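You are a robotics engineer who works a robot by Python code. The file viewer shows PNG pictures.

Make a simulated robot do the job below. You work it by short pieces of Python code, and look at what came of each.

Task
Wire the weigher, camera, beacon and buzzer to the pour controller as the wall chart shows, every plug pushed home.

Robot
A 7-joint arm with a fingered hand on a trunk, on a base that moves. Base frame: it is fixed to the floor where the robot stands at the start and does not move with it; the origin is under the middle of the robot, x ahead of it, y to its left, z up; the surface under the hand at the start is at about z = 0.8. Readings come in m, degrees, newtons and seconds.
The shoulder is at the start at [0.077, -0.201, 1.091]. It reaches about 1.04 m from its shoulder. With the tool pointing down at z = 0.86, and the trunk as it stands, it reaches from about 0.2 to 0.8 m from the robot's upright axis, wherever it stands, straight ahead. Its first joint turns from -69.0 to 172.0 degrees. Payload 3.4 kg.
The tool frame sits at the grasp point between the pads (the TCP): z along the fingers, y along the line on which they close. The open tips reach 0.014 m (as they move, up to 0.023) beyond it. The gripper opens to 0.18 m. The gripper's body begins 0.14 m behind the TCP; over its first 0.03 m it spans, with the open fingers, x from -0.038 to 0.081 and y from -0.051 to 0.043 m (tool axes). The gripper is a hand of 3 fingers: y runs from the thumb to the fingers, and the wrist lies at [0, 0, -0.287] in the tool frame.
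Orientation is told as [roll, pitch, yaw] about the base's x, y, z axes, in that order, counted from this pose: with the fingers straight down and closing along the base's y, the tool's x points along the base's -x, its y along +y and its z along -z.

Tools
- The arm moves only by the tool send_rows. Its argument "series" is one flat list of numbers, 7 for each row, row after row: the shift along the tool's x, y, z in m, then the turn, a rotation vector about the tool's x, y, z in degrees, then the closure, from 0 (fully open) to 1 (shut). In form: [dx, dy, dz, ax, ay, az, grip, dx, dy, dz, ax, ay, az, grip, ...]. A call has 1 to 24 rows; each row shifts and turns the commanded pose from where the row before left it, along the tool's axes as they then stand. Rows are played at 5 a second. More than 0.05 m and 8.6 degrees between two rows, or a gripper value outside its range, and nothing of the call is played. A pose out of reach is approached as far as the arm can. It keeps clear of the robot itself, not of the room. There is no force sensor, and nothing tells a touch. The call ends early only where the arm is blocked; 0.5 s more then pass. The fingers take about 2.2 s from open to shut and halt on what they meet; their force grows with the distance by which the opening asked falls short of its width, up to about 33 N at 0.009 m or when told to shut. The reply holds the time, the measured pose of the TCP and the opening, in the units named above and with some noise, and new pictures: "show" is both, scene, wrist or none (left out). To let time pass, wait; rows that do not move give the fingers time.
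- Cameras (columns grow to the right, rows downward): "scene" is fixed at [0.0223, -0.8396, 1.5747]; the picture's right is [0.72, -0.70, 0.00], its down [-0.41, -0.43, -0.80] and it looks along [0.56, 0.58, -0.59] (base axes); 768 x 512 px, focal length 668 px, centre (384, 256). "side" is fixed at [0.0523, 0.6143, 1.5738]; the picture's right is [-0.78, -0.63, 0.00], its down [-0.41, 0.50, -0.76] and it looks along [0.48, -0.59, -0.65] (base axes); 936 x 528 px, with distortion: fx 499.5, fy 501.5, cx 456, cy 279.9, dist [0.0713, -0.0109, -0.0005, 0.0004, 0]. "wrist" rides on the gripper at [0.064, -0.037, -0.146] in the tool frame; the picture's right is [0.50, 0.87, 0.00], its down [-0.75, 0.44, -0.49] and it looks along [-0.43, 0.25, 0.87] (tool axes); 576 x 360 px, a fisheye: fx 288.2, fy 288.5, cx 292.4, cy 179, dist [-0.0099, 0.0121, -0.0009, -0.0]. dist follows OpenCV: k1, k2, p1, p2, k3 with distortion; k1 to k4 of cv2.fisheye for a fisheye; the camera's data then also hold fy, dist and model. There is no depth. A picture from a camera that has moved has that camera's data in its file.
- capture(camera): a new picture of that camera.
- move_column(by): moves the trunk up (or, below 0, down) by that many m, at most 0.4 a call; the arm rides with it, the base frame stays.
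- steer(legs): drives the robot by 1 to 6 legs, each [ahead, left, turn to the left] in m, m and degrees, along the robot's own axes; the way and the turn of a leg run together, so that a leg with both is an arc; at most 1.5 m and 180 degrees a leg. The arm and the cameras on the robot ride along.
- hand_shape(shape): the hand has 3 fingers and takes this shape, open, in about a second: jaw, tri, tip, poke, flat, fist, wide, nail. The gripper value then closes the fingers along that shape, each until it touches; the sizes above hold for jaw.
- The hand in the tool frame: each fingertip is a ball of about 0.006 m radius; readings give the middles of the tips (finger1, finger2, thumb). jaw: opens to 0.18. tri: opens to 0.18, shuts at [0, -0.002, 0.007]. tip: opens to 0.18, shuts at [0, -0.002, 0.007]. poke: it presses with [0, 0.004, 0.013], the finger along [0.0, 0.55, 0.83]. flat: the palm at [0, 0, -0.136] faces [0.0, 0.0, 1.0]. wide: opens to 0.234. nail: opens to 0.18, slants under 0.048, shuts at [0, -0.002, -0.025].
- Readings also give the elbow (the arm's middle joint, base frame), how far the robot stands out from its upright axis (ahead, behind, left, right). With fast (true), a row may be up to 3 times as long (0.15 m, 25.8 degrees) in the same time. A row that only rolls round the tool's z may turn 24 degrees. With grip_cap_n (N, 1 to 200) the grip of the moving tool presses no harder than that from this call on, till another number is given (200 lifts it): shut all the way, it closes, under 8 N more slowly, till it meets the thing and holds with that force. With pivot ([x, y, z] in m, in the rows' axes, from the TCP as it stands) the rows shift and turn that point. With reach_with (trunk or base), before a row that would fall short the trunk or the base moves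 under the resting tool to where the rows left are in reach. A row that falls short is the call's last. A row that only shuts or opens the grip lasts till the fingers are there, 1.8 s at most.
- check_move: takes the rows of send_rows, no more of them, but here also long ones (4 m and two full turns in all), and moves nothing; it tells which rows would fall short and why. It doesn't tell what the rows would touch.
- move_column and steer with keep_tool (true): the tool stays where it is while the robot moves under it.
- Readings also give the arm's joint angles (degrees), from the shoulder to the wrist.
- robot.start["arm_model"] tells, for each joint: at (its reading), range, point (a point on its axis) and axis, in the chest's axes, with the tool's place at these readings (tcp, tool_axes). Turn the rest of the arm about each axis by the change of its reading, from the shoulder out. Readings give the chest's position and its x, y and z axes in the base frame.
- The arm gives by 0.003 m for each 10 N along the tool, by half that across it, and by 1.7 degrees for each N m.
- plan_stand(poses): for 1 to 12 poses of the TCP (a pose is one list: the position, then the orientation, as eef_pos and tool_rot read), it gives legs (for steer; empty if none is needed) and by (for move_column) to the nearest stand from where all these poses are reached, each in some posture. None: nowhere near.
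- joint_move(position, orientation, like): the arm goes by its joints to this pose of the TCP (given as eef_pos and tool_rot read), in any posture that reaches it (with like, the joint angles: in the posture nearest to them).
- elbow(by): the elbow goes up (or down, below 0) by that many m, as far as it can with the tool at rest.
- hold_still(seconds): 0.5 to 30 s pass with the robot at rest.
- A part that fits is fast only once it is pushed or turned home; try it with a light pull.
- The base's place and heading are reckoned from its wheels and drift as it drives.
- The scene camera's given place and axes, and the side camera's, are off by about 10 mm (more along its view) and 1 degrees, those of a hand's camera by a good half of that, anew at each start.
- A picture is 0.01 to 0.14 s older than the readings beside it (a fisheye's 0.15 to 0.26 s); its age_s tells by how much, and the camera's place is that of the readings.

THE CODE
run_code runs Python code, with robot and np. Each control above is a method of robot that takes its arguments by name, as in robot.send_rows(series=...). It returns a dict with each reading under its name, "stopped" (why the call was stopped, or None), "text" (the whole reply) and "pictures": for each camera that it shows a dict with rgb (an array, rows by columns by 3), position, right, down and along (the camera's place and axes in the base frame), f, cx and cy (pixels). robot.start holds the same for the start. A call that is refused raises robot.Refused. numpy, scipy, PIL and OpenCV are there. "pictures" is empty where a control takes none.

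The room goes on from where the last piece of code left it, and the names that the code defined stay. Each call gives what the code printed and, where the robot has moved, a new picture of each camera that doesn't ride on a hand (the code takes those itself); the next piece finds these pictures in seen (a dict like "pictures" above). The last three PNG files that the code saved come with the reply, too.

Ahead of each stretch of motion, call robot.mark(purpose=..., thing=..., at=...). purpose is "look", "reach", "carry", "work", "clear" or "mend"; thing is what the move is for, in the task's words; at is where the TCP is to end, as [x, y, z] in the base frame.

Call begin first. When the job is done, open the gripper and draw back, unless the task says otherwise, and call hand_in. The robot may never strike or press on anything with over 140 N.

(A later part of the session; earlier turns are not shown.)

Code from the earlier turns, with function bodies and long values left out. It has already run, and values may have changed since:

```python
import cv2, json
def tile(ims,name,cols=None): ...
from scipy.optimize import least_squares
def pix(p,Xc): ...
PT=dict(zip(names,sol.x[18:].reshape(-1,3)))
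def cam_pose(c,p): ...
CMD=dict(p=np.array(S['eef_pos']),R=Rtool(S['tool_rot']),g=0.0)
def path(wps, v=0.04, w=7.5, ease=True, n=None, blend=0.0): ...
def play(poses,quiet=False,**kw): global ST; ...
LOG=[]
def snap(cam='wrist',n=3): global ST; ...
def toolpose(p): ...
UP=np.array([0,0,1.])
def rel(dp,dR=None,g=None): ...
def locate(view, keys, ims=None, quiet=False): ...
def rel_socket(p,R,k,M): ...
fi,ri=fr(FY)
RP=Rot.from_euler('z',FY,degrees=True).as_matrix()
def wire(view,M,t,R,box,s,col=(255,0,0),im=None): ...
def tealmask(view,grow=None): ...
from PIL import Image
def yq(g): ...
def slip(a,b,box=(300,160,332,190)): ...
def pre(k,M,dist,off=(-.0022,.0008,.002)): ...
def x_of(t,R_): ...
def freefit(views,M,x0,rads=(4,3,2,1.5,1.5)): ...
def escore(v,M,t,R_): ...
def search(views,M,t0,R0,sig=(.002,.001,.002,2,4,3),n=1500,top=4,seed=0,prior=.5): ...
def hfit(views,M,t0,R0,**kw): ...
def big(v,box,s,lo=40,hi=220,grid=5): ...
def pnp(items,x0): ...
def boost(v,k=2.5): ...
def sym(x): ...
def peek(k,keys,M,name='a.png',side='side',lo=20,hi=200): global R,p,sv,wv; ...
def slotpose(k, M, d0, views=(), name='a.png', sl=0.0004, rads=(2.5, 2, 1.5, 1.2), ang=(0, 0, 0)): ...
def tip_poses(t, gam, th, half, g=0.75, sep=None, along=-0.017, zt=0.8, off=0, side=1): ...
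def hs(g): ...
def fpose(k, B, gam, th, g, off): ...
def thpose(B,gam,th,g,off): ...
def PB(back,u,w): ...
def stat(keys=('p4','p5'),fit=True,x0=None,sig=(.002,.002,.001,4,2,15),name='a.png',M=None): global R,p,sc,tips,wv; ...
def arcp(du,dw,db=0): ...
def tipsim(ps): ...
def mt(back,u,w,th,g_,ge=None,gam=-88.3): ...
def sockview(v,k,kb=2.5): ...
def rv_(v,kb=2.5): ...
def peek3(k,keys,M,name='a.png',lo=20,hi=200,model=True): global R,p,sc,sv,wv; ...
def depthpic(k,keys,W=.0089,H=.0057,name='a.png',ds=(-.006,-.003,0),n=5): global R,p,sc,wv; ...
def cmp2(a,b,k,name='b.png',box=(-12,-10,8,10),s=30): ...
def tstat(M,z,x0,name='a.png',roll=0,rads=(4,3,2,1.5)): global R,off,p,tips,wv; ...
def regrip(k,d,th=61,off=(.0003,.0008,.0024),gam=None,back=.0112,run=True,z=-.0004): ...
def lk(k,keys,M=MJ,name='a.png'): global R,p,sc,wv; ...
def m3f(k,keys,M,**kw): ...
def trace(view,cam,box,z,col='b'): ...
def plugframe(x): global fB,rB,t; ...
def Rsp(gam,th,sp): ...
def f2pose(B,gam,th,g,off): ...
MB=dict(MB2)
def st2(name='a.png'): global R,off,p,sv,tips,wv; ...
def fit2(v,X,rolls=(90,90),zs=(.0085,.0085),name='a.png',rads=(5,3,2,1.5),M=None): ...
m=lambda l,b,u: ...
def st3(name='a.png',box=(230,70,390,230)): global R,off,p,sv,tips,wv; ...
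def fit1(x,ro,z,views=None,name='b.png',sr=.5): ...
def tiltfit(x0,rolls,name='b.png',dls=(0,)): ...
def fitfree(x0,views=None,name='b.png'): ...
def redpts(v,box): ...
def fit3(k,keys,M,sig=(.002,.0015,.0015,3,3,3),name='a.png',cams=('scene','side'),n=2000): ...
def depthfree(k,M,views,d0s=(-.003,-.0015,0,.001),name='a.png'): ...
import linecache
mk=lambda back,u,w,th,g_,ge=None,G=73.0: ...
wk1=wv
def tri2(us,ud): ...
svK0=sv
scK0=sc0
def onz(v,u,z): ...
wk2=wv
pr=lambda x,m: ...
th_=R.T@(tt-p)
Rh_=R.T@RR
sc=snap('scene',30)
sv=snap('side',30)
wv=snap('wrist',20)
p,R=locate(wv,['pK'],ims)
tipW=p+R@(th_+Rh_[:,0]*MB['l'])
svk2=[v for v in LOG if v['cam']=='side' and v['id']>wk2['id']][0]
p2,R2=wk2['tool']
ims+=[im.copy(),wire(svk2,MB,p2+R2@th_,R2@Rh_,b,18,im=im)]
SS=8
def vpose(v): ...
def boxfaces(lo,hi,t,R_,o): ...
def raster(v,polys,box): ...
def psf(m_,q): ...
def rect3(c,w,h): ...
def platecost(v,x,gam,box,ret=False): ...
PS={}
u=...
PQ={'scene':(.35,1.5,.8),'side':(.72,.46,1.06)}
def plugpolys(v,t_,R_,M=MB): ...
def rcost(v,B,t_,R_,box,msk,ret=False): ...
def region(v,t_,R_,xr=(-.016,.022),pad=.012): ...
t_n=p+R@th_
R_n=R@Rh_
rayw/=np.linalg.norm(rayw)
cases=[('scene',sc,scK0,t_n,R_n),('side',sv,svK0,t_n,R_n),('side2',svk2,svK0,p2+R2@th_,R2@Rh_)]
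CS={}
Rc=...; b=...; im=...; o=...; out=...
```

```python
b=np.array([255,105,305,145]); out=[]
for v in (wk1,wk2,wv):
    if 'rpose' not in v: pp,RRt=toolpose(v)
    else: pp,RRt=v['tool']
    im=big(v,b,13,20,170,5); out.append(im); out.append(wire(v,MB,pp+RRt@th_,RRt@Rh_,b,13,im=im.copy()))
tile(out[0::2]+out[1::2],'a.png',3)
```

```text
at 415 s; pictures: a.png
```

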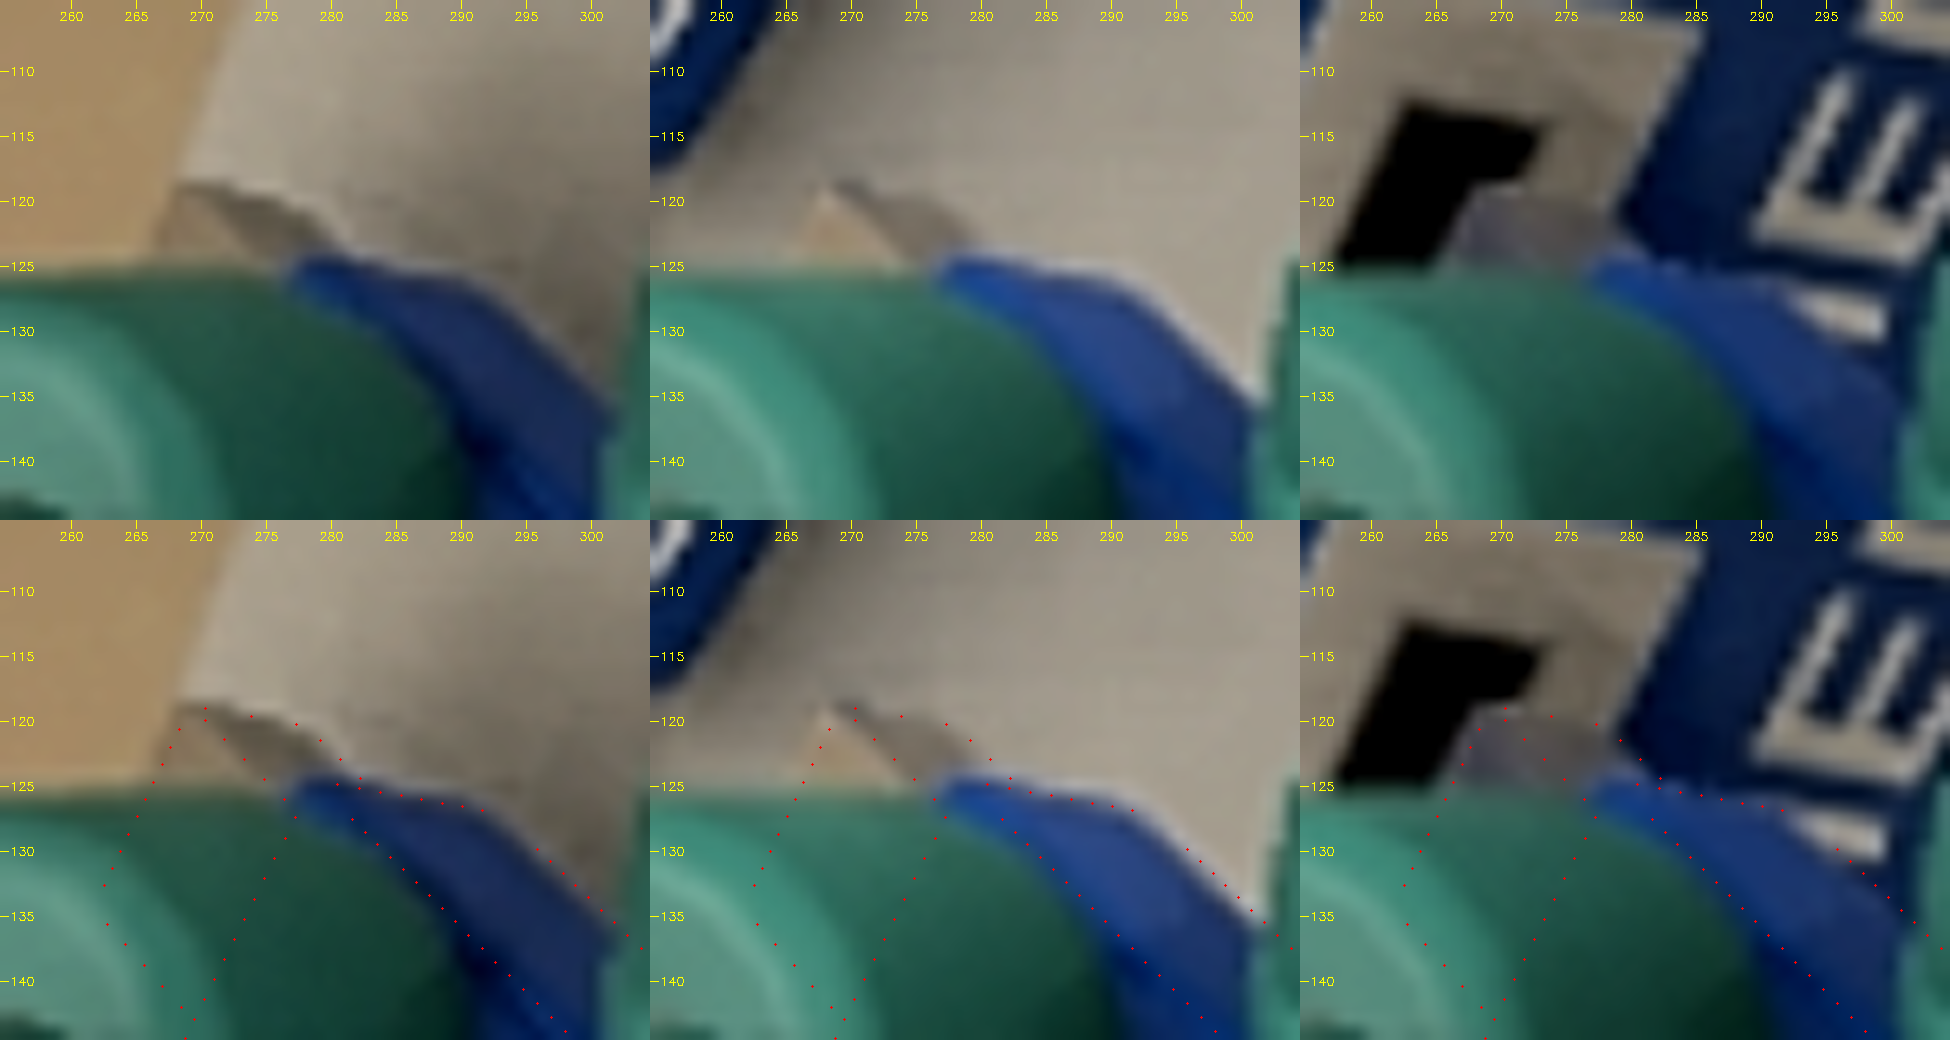

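```python
def jac(v,X):
    o,Rc=vpose(v); f=lambda X:pix(v,(X-o)@Rc)[0]; return np.array([f(X+RP[:,i]*.001)-f(X) for i in range(3)]).T
def comb(dw,dsc,dsv,X,s=(.35,.35,.3)):
    A=np.r_[jac(wv,X)/s[0],jac(sc,X)/s[1],jac(sv,X)/s[2]]; y=np.r_[np.array(dw)/s[0],np.array(dsc)/s[1],np.array(dsv)/s[2]]
    d=np.linalg.lstsq(A,y,rcond=None)[0]; print('  shift',d.round(2),'res',(A@d-y).round(1),'sd',np.sqrt(np.diag(np.linalg.inv(A.T@A))).round(2)); return d
d=comb((-.9,-.2),(-1.03,-1.03),(1.35,-.81),tipW)
tipS=RP.T@(tipW-PT['pK'])*1e3; print(tipS.round(2),(tipS+d).round(2))
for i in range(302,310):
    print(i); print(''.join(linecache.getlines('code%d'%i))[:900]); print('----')
```

```text
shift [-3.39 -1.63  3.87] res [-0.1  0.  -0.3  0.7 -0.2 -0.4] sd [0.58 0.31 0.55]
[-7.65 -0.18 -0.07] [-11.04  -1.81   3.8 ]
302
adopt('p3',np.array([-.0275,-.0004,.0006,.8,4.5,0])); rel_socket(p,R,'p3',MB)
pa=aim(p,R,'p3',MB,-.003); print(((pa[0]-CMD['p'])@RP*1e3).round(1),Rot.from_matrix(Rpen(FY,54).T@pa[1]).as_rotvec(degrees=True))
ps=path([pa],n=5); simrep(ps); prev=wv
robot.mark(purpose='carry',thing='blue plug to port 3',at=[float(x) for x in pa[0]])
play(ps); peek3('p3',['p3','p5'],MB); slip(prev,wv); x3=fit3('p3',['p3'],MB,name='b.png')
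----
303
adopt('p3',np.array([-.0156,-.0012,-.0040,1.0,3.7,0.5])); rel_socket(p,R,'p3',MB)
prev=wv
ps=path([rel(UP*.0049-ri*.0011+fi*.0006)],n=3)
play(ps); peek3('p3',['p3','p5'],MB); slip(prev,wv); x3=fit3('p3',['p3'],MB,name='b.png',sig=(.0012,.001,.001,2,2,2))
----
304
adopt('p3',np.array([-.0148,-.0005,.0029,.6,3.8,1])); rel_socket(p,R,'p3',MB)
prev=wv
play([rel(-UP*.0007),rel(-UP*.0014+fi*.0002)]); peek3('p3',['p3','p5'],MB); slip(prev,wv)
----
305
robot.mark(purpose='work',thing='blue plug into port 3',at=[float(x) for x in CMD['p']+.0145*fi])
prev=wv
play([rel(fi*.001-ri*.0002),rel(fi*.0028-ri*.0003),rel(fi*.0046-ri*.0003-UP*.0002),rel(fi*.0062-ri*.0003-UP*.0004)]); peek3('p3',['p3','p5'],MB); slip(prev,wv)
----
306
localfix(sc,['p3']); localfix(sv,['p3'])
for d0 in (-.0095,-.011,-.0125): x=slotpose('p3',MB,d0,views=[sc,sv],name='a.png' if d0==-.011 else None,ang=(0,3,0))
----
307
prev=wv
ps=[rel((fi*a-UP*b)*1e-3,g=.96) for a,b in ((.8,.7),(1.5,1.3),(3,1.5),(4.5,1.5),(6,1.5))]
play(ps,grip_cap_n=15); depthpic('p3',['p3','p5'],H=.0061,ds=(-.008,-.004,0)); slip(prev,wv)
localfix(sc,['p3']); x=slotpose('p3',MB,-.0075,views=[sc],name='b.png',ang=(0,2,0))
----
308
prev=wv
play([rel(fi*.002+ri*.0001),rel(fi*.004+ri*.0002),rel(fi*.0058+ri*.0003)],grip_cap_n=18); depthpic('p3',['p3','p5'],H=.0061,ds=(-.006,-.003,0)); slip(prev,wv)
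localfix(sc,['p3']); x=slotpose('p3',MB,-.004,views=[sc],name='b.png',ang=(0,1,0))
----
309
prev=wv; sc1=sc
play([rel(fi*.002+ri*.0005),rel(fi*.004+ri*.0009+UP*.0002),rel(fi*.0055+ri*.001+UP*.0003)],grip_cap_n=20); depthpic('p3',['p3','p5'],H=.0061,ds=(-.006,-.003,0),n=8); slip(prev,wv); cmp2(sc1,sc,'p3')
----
at 415 s; pictures: none, as the robot has not moved
```

```python
dW=RP@d*1e-3; MU=float(-dW@rayw); th_=th_+R.T@(dW+MU*rayw); print('mu',MU)
def est(name='a.png',rng=1.5,search2=True):
    global wv,sc,sv,p,R,tipW
    wv=snap('wrist',16); sc=snap('scene',24); sv=snap('side',24); p,R=locate(wv,['pK'],quiet=True)
    o,Rc=wv['rpose']; rw=PT['pK']-o; rw/=np.linalg.norm(rw); p=p-MU*rw; wv['tool']=(p,R); wv['rpose']=(o-MU*rw,Rc)
    for v,v0 in ((sc,scR),(sv,svR)): v['rpose']=v0
    t_=p+R@th_; R_=R@Rh_; tipW=t_+R_[:,0]*MB['l']
    print('  true-cmd',(RP.T@(p-CMD['p'])*1e3).round(1),'read-cmd',(RP.T@(toolpose(wv)[0]-CMD['p'])*1e3).round(1)); rel_socket(p,R,'pK',MB)
    sh=[]
    if search2:
        for nm,v,B in (('scene',sc,scK0),('side',sv,svK0)):
            box,msk=region(v,t_,R_); o,Rc=vpose(v)
            if nm=='scene': msk&=(v['rgb'][box[1]:box[3],box[0]:box[2]].astype(int).sum(2)>0)&(np.arange(box[0],box[2])>=int(pix(v,(t_-o)@Rc)[0,0].round())-4)[None,:]
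            s_=np.linalg.norm(t_-o)/(668 if nm=='scene' else 500)
            c,a,b=min((rcost(v,B,t_+(Rc[:,0]*a+Rc[:,1]*b)*s_,R_,box,msk),a,b) for a in np.arange(-rng,rng+.1,.2) for b in np.arange(-rng,rng+.1,.2))
            sh.append((pix(v,(t_+(Rc[:,0]*a+Rc[:,1]*b)*s_-o)@Rc)-pix(v,(t_-o)@Rc))[0]); print('  ',nm,sh[-1].round(2),round(c))
        d=comb((0,0),sh[0],sh[1],tipW); print('  tip',(RP.T@(tipW-PT['pK'])*1e3+d).round(2))
    out=[]
    for v,h,s in ((wv,24,13),(sc,12,26),(sv,12,26)):
        o,Rc=vpose(v); u=pix(v,(PT['pK']-.006*fi-o)@Rc)[0].round().astype(int); b=np.array([u[0]-h,u[1]-h,u[0]+h,u[1]+h])
        im=big(v,b,s,10,170,0); out+=[im,wire(v,MB,t_,R_,b,s,im=im.copy())]
    tile(out[0::2]+out[1::2],name,3)
scR=sc['rpose']; svR=sv['rpose']
pa=rel(RP@np.array([.007,.0016,-.0031])); prev=wv
robot.mark(purpose='carry',thing='blue plug to the camera socket',at=[float(x) for x in pa[0]])
play(path([pa],n=4)); est(); slip(prev,wv)
```

```text
mu 0.005360689269955244
t 415.7 pos [0.6912, 0.2843, 0.8554] rot [-52.5, -2.6, 84.1] w 0.0191 stop None
  tips [[0.0124, 0.0035, 0.0063], [-0.0142, 0.0039, 0.0055], [0.0001, -0.0083, 0.0044]] q [100.3, -17.4, -89.5, 67.3, -143.8, 89.1, 92.1]
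  err mm [-2.5716  2.7262  1.5054] deg [-0.22  0.43  0.03]
  true-cmd [-5.8 -0.6  3.8] read-cmd [-0.8  1.6  1.9]
  tip in socket frame (fwd,left,up) mm [-4.3   0.05  1.65] yaw,pitch,roll [-0.1  0.2 -0.1]
   scene [ 0.1  -0.31] 244
   side [ 0.33 -1.39] 126
  shift [-1.16 -0.81  1.46] res [-1.  -1.2 -1.2  0.1  0.7  3.2] sd [0.58 0.31 0.54]
  tip [-5.46 -0.77  3.12]
  plug shift in wrist picture px [0. 0.]
at 416 s; pictures: scene, side, a.png
```

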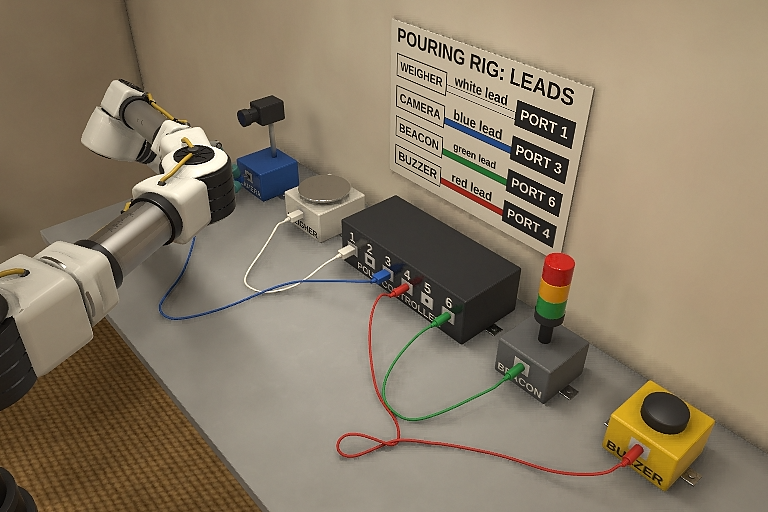

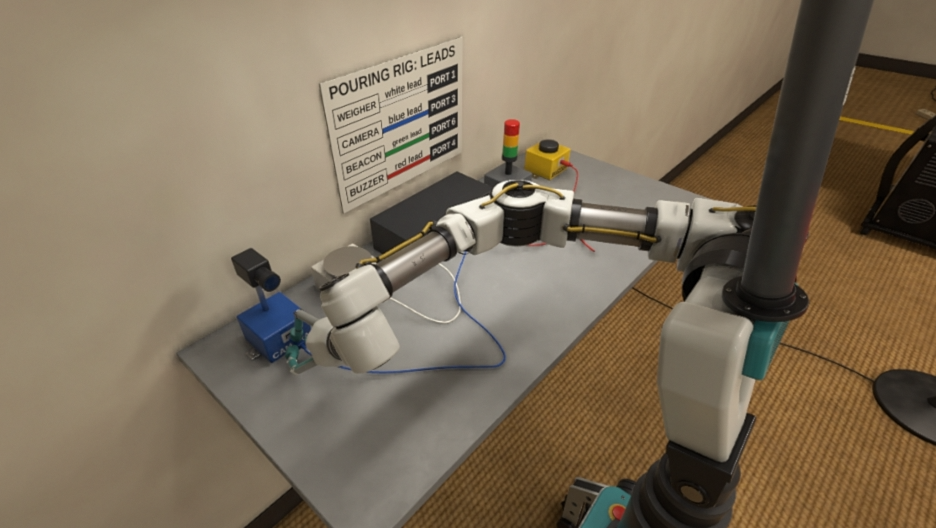

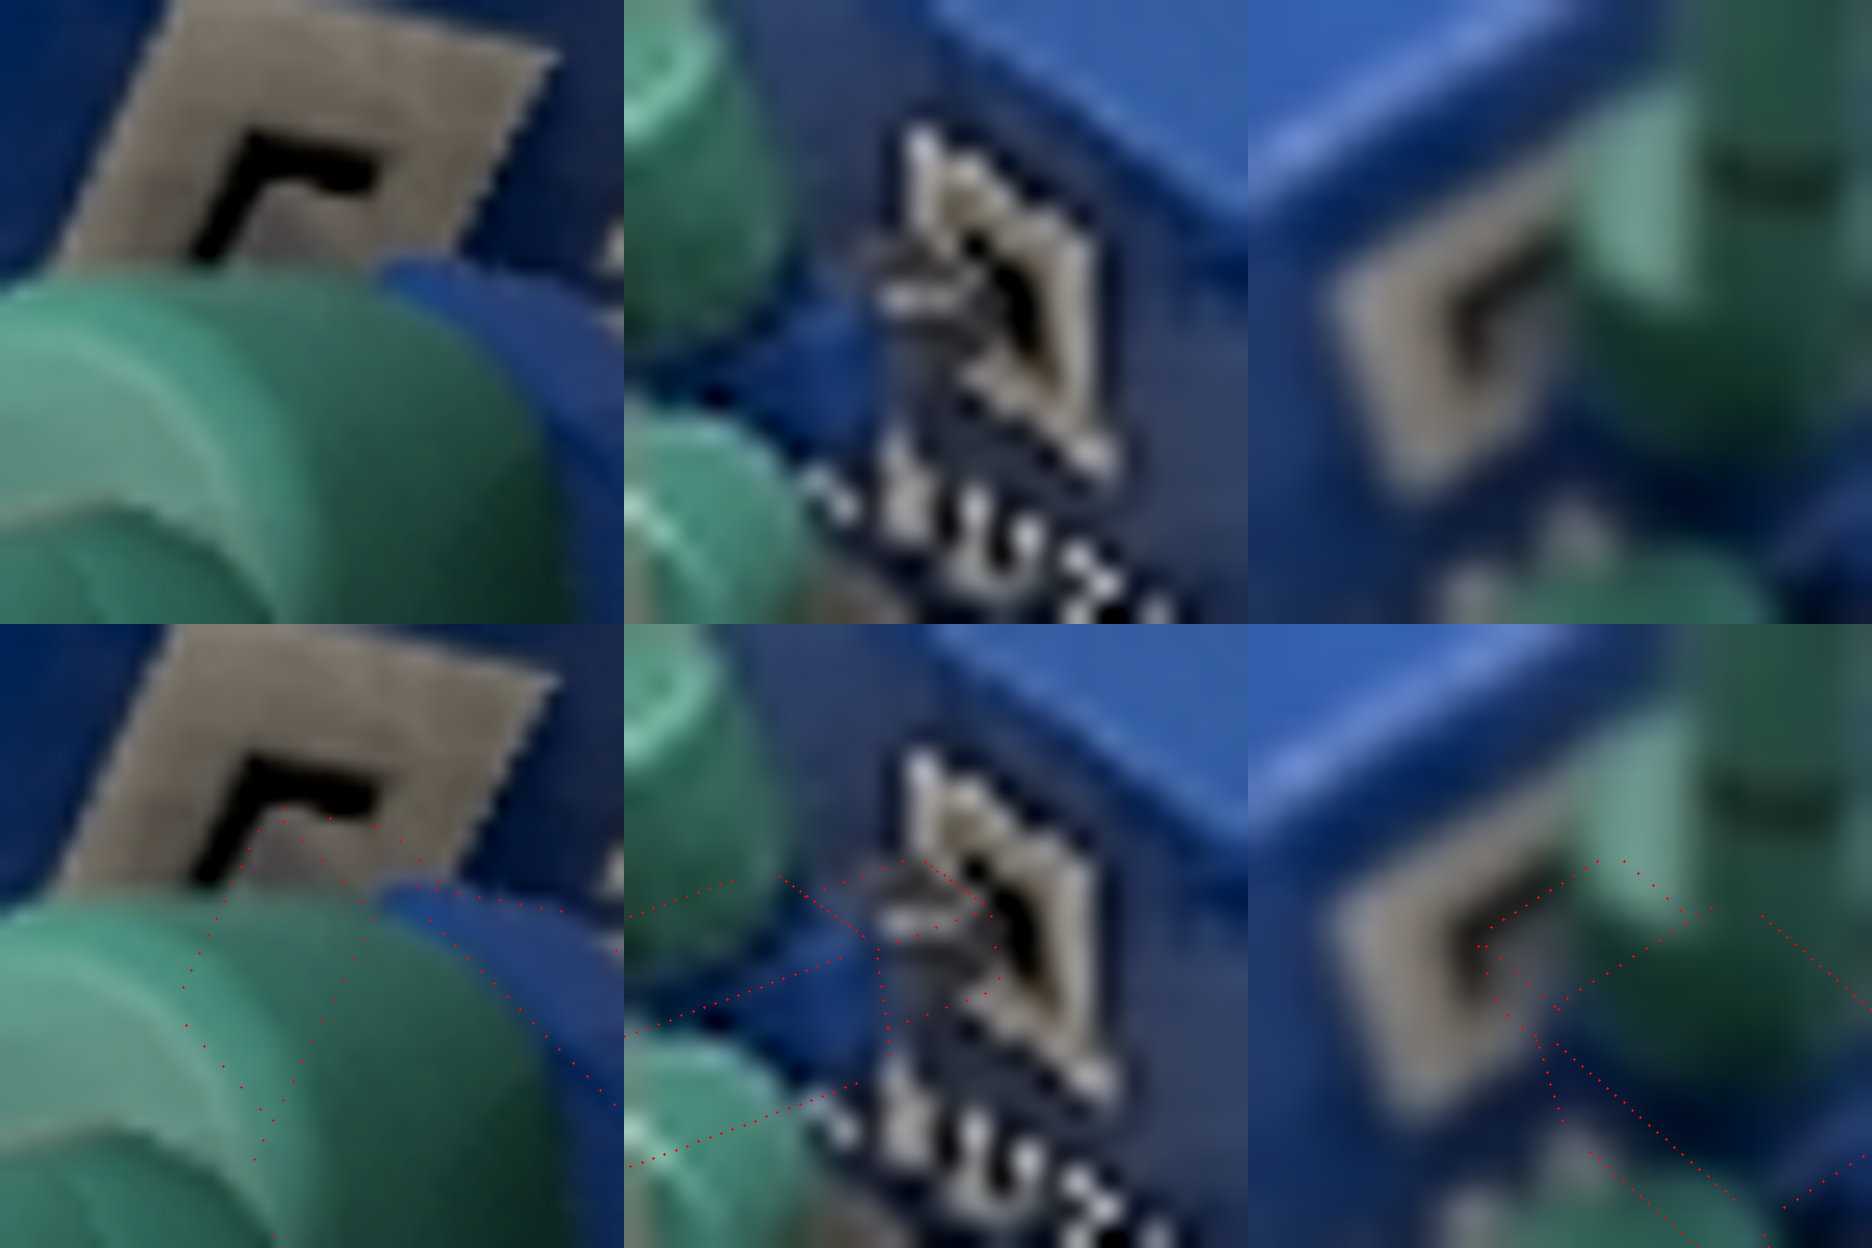

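```python
prev=wv; scP=sc; svP=sv
play(path([rel(RP@np.array([.0022,0,-.0018]))],n=3)); est(rng=.8); slip(prev,wv)
```

```text
t 416.7 pos [0.6951, 0.2832, 0.8526] rot [-52.5, -2.7, 84.1] w 0.0191 stop None
  tips [[0.0124, 0.0035, 0.0063], [-0.0142, 0.0039, 0.0055], [0.0001, -0.0083, 0.0044]] q [100.0, -17.3, -89.7, 67.1, -144.1, 88.7, 92.1]
  err mm [-0.8668  1.7716  0.5054] deg [-0.12  0.42  0.03]
  true-cmd [-6.5 -0.4  3.2] read-cmd [-2.1  1.6  0.6]
  tip in socket frame (fwd,left,up) mm [-2.81  0.3  -0.75] yaw,pitch,roll [-0.   0.2 -0.2]
   scene [0.41 0.  ] 236
   side [-0.44  0.64] 135
  shift [ 1.32  0.69 -1.28] res [ 0.2  0.3  0.   0.6 -0.4 -1.1] sd [0.58 0.31 0.55]
  tip [-1.49  1.   -2.03]
  plug shift in wrist picture px [0.5 0. ]
at 417 s; pictures: scene, side, a.png
```

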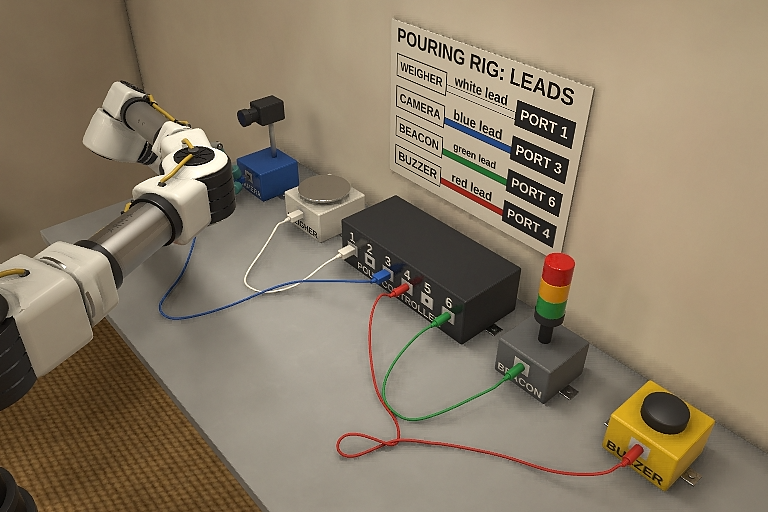

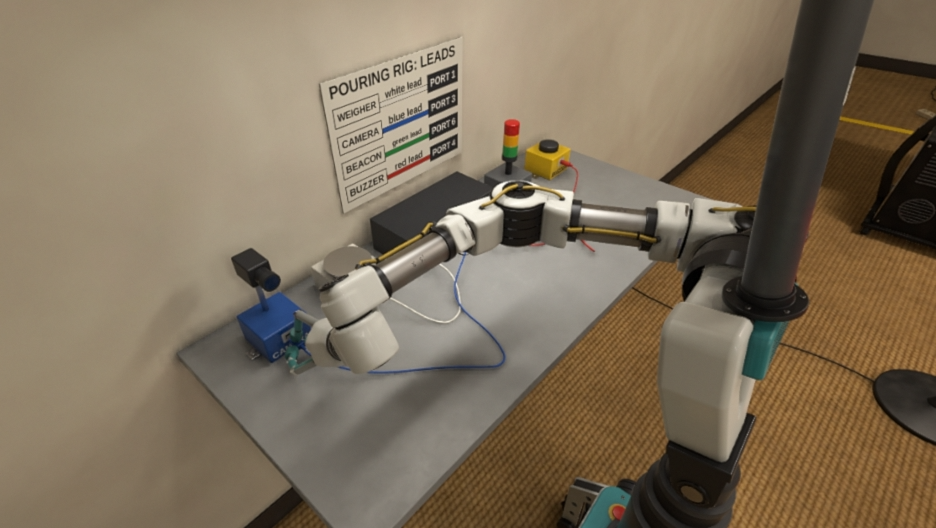

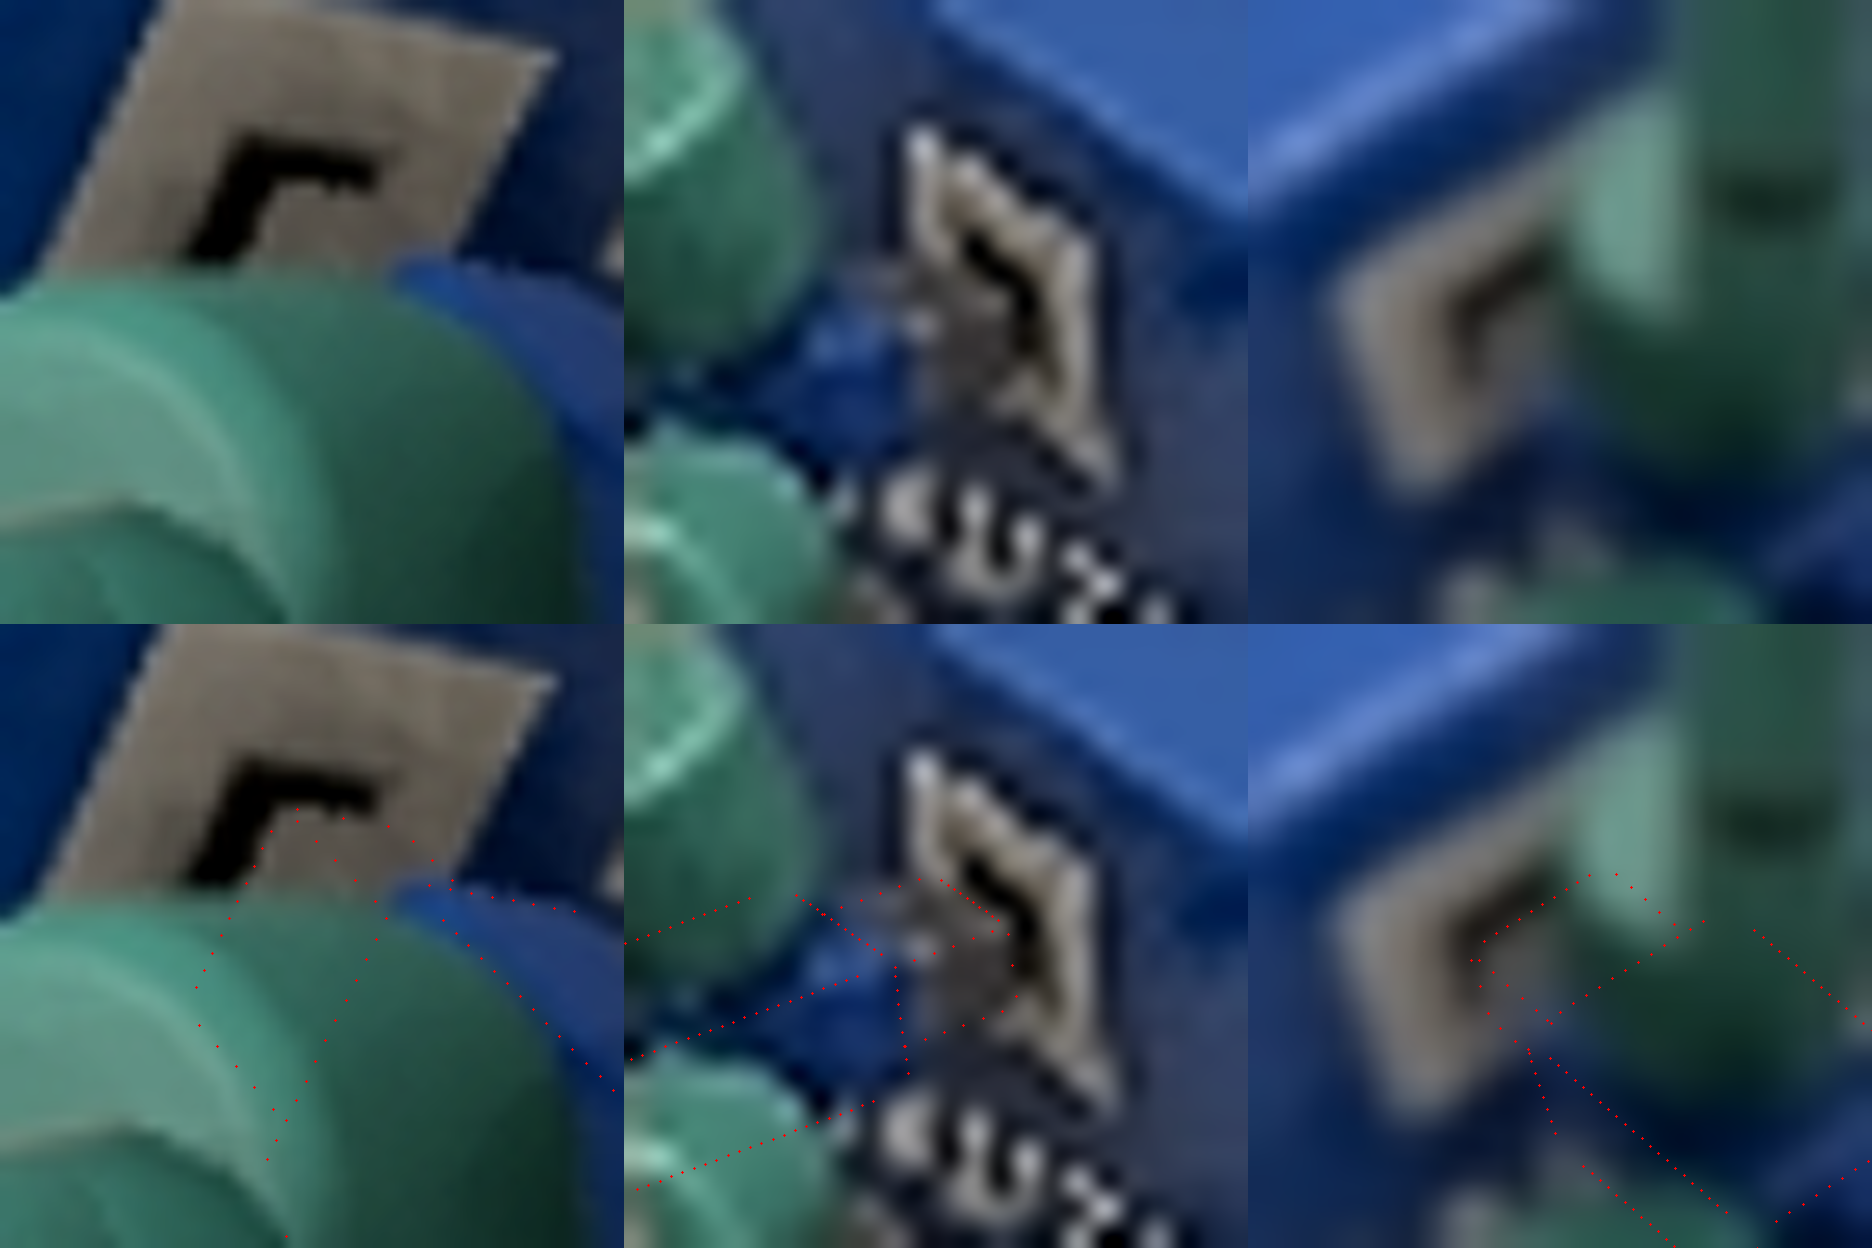

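```python
robot.mark(purpose='work',thing='blue plug into the camera socket',at=[float(x) for x in CMD['p']+.0153*fi])
prev=wv; scP=sc; svP=sv
play([rel(RP@np.array([.0007,-.0001,.0004])),rel(RP@np.array([.0016,-.0003,.0008]))]); est(rng=.8); slip(prev,wv)
```

```text
t 417.3 pos [0.6958, 0.2822, 0.8538] rot [-52.6, -2.6, 84.3] w 0.0191 stop None
  tips [[0.0124, 0.0035, 0.0063], [-0.0142, 0.0039, 0.0055], [0.0001, -0.0083, 0.0044]] q [100.0, -17.2, -89.6, 66.9, -144.0, 88.5, 91.9]
  err mm [-1.7435  1.1768  0.9054] deg [-0.23  0.33  0.23]
  true-cmd [-7.  -0.2  2.6] read-cmd [-2.9  2.  -0.2]
  tip in socket frame (fwd,left,up) mm [-1.74  0.17 -0.54] yaw,pitch,roll [-0.2  0.2 -0.1]
   scene [ 0.21 -0.  ] 267
   side [ 0.   -0.86] 182
  shift [-0.24 -0.3   0.48] res [-0.6 -0.8 -0.7 -0.3  0.5  2.2] sd [0.58 0.31 0.55]
  tip [-1.98 -0.13 -0.06]
  plug shift in wrist picture px [-0.25  0.  ]
at 417 s; pictures: scene, side, a.png
```

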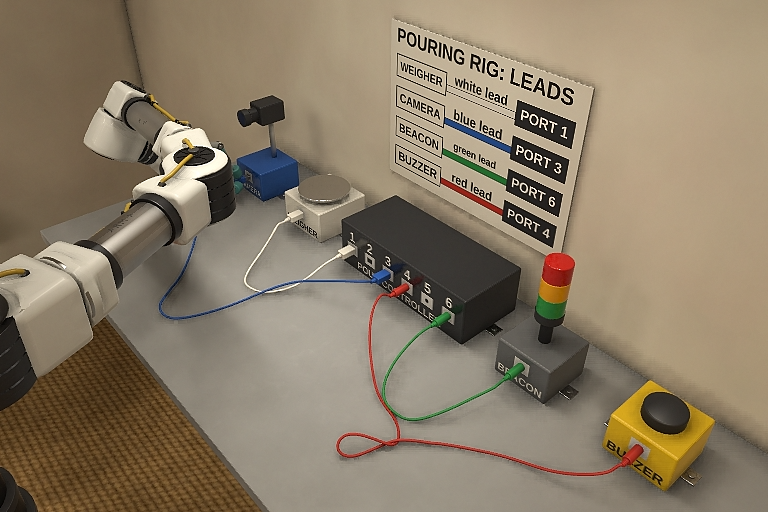

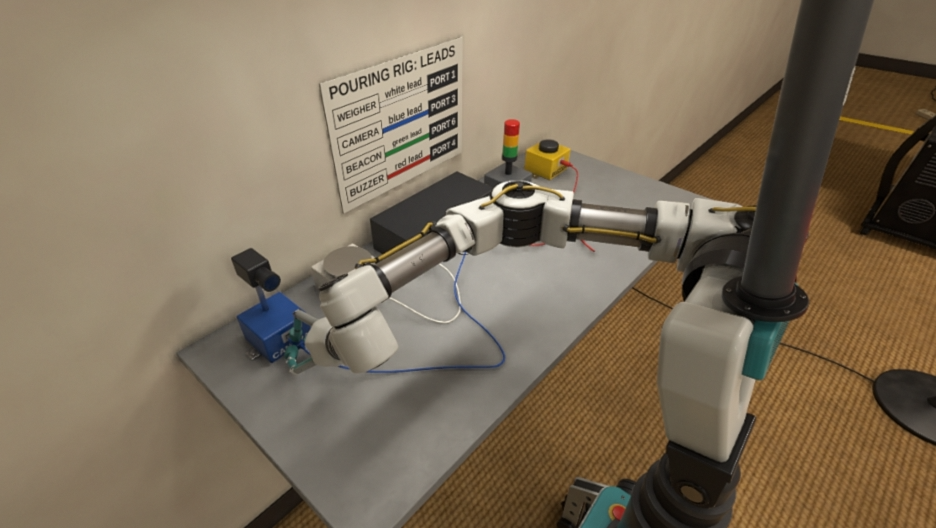

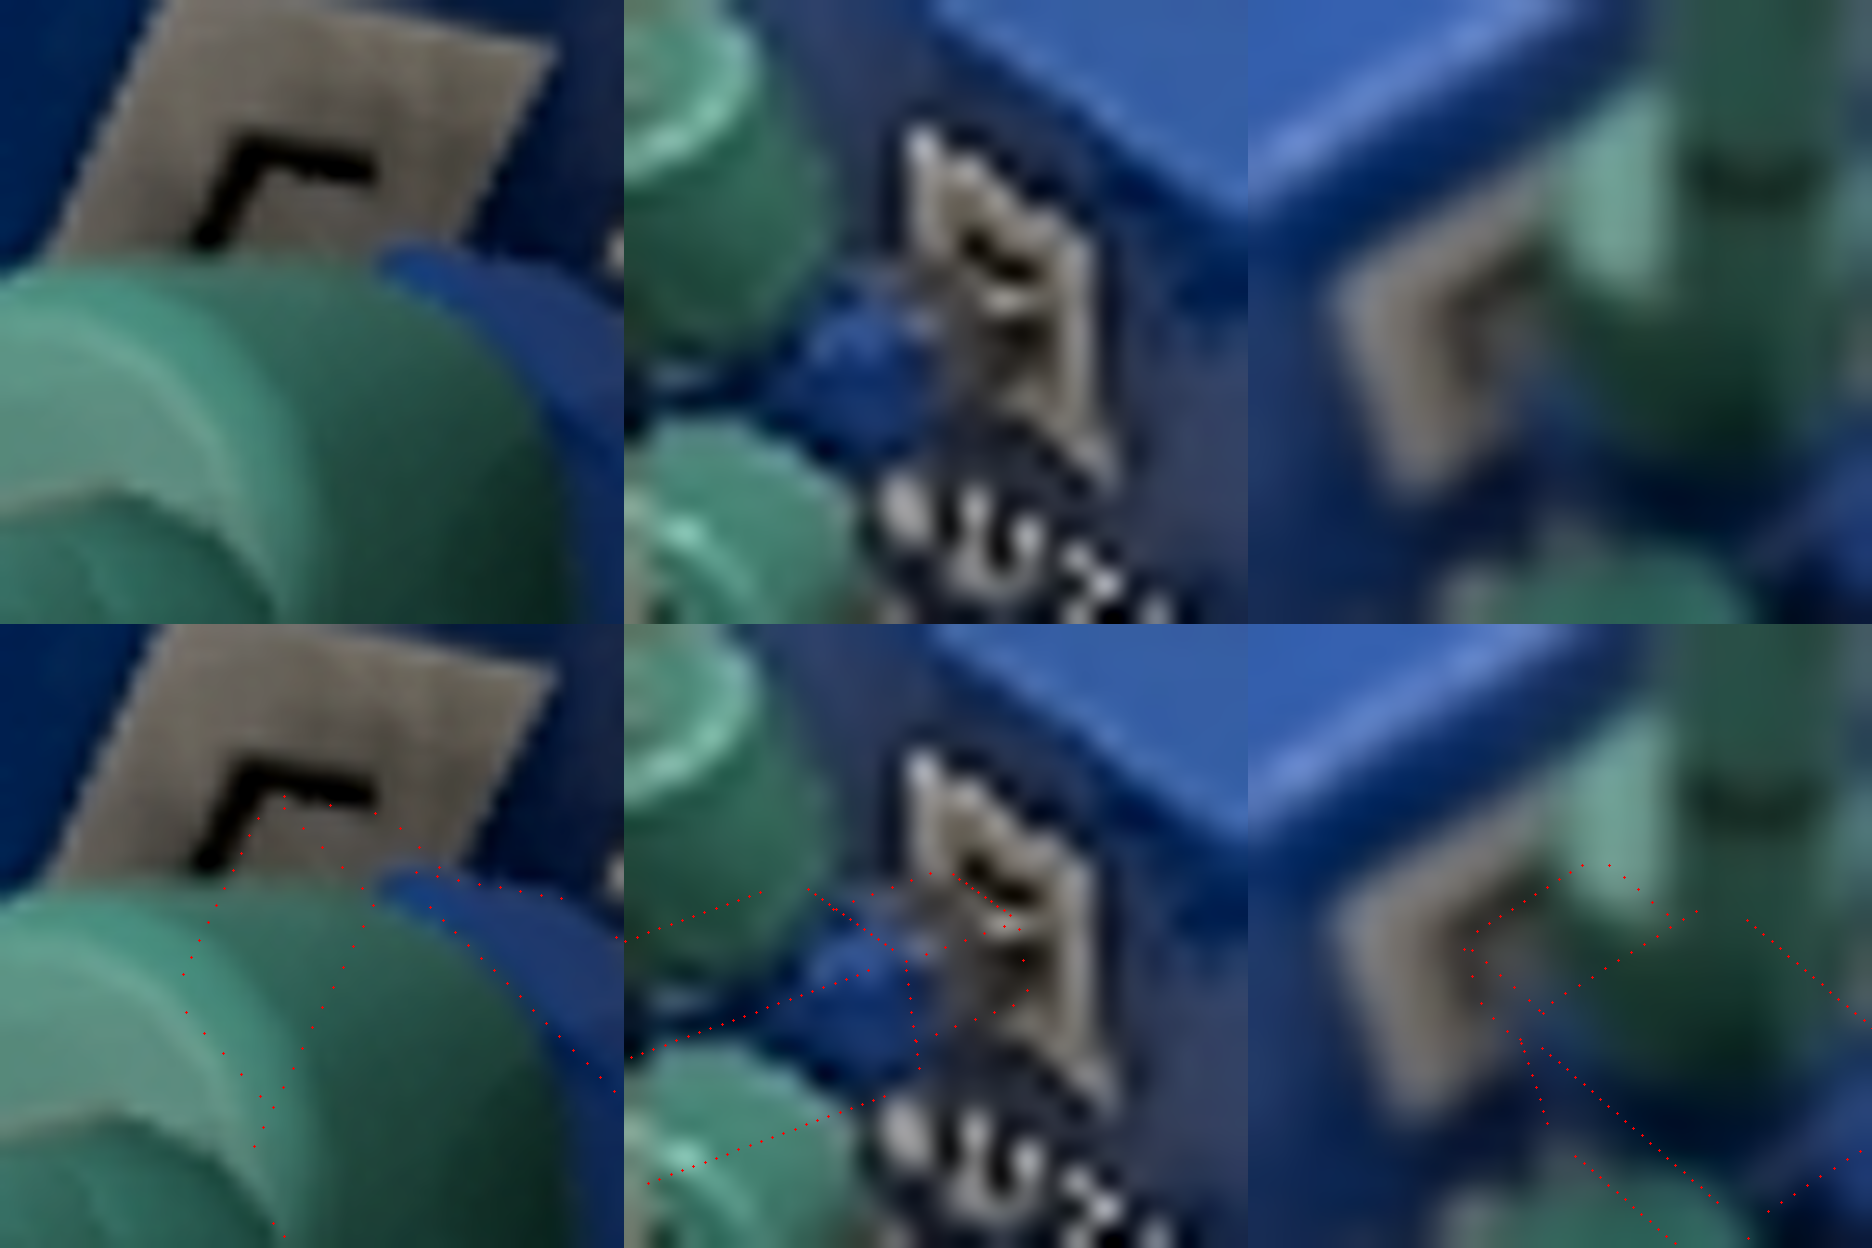

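```python
prev=wv; scP=sc; svP=sv
play([rel(RP@np.array(a)*1e-3) for a in ((1,0,.3),(2.5,-.1,.5),(4,-.1,.5),(5.3,-.1,.5))]); est(rng=.8,search2=False); slip(prev,wv)
```

```text
t 418.5 pos [0.7003, 0.2828, 0.8545] rot [-52.4, -2.6, 84.1] w 0.0193 stop None
  tips [[0.0124, 0.0035, 0.0063], [-0.0142, 0.0039, 0.0055], [0.0002, -0.0084, 0.0033]] q [100.1, -17.2, -89.5, 66.3, -143.9, 88.0, 91.3]
  err mm [-2.5253  2.2269  1.1054] deg [-0.21  0.53  0.04]
  true-cmd [-7.5 -0.1  3.1] read-cmd [-2.9  2.   0.9]
  tip in socket frame (fwd,left,up) mm [3.01 0.26 0.45] yaw,pitch,roll [ 0.   0.3 -0.1]
  plug shift in wrist picture px [0.75 0.75]
at 418 s; pictures: scene, side, a.png
```

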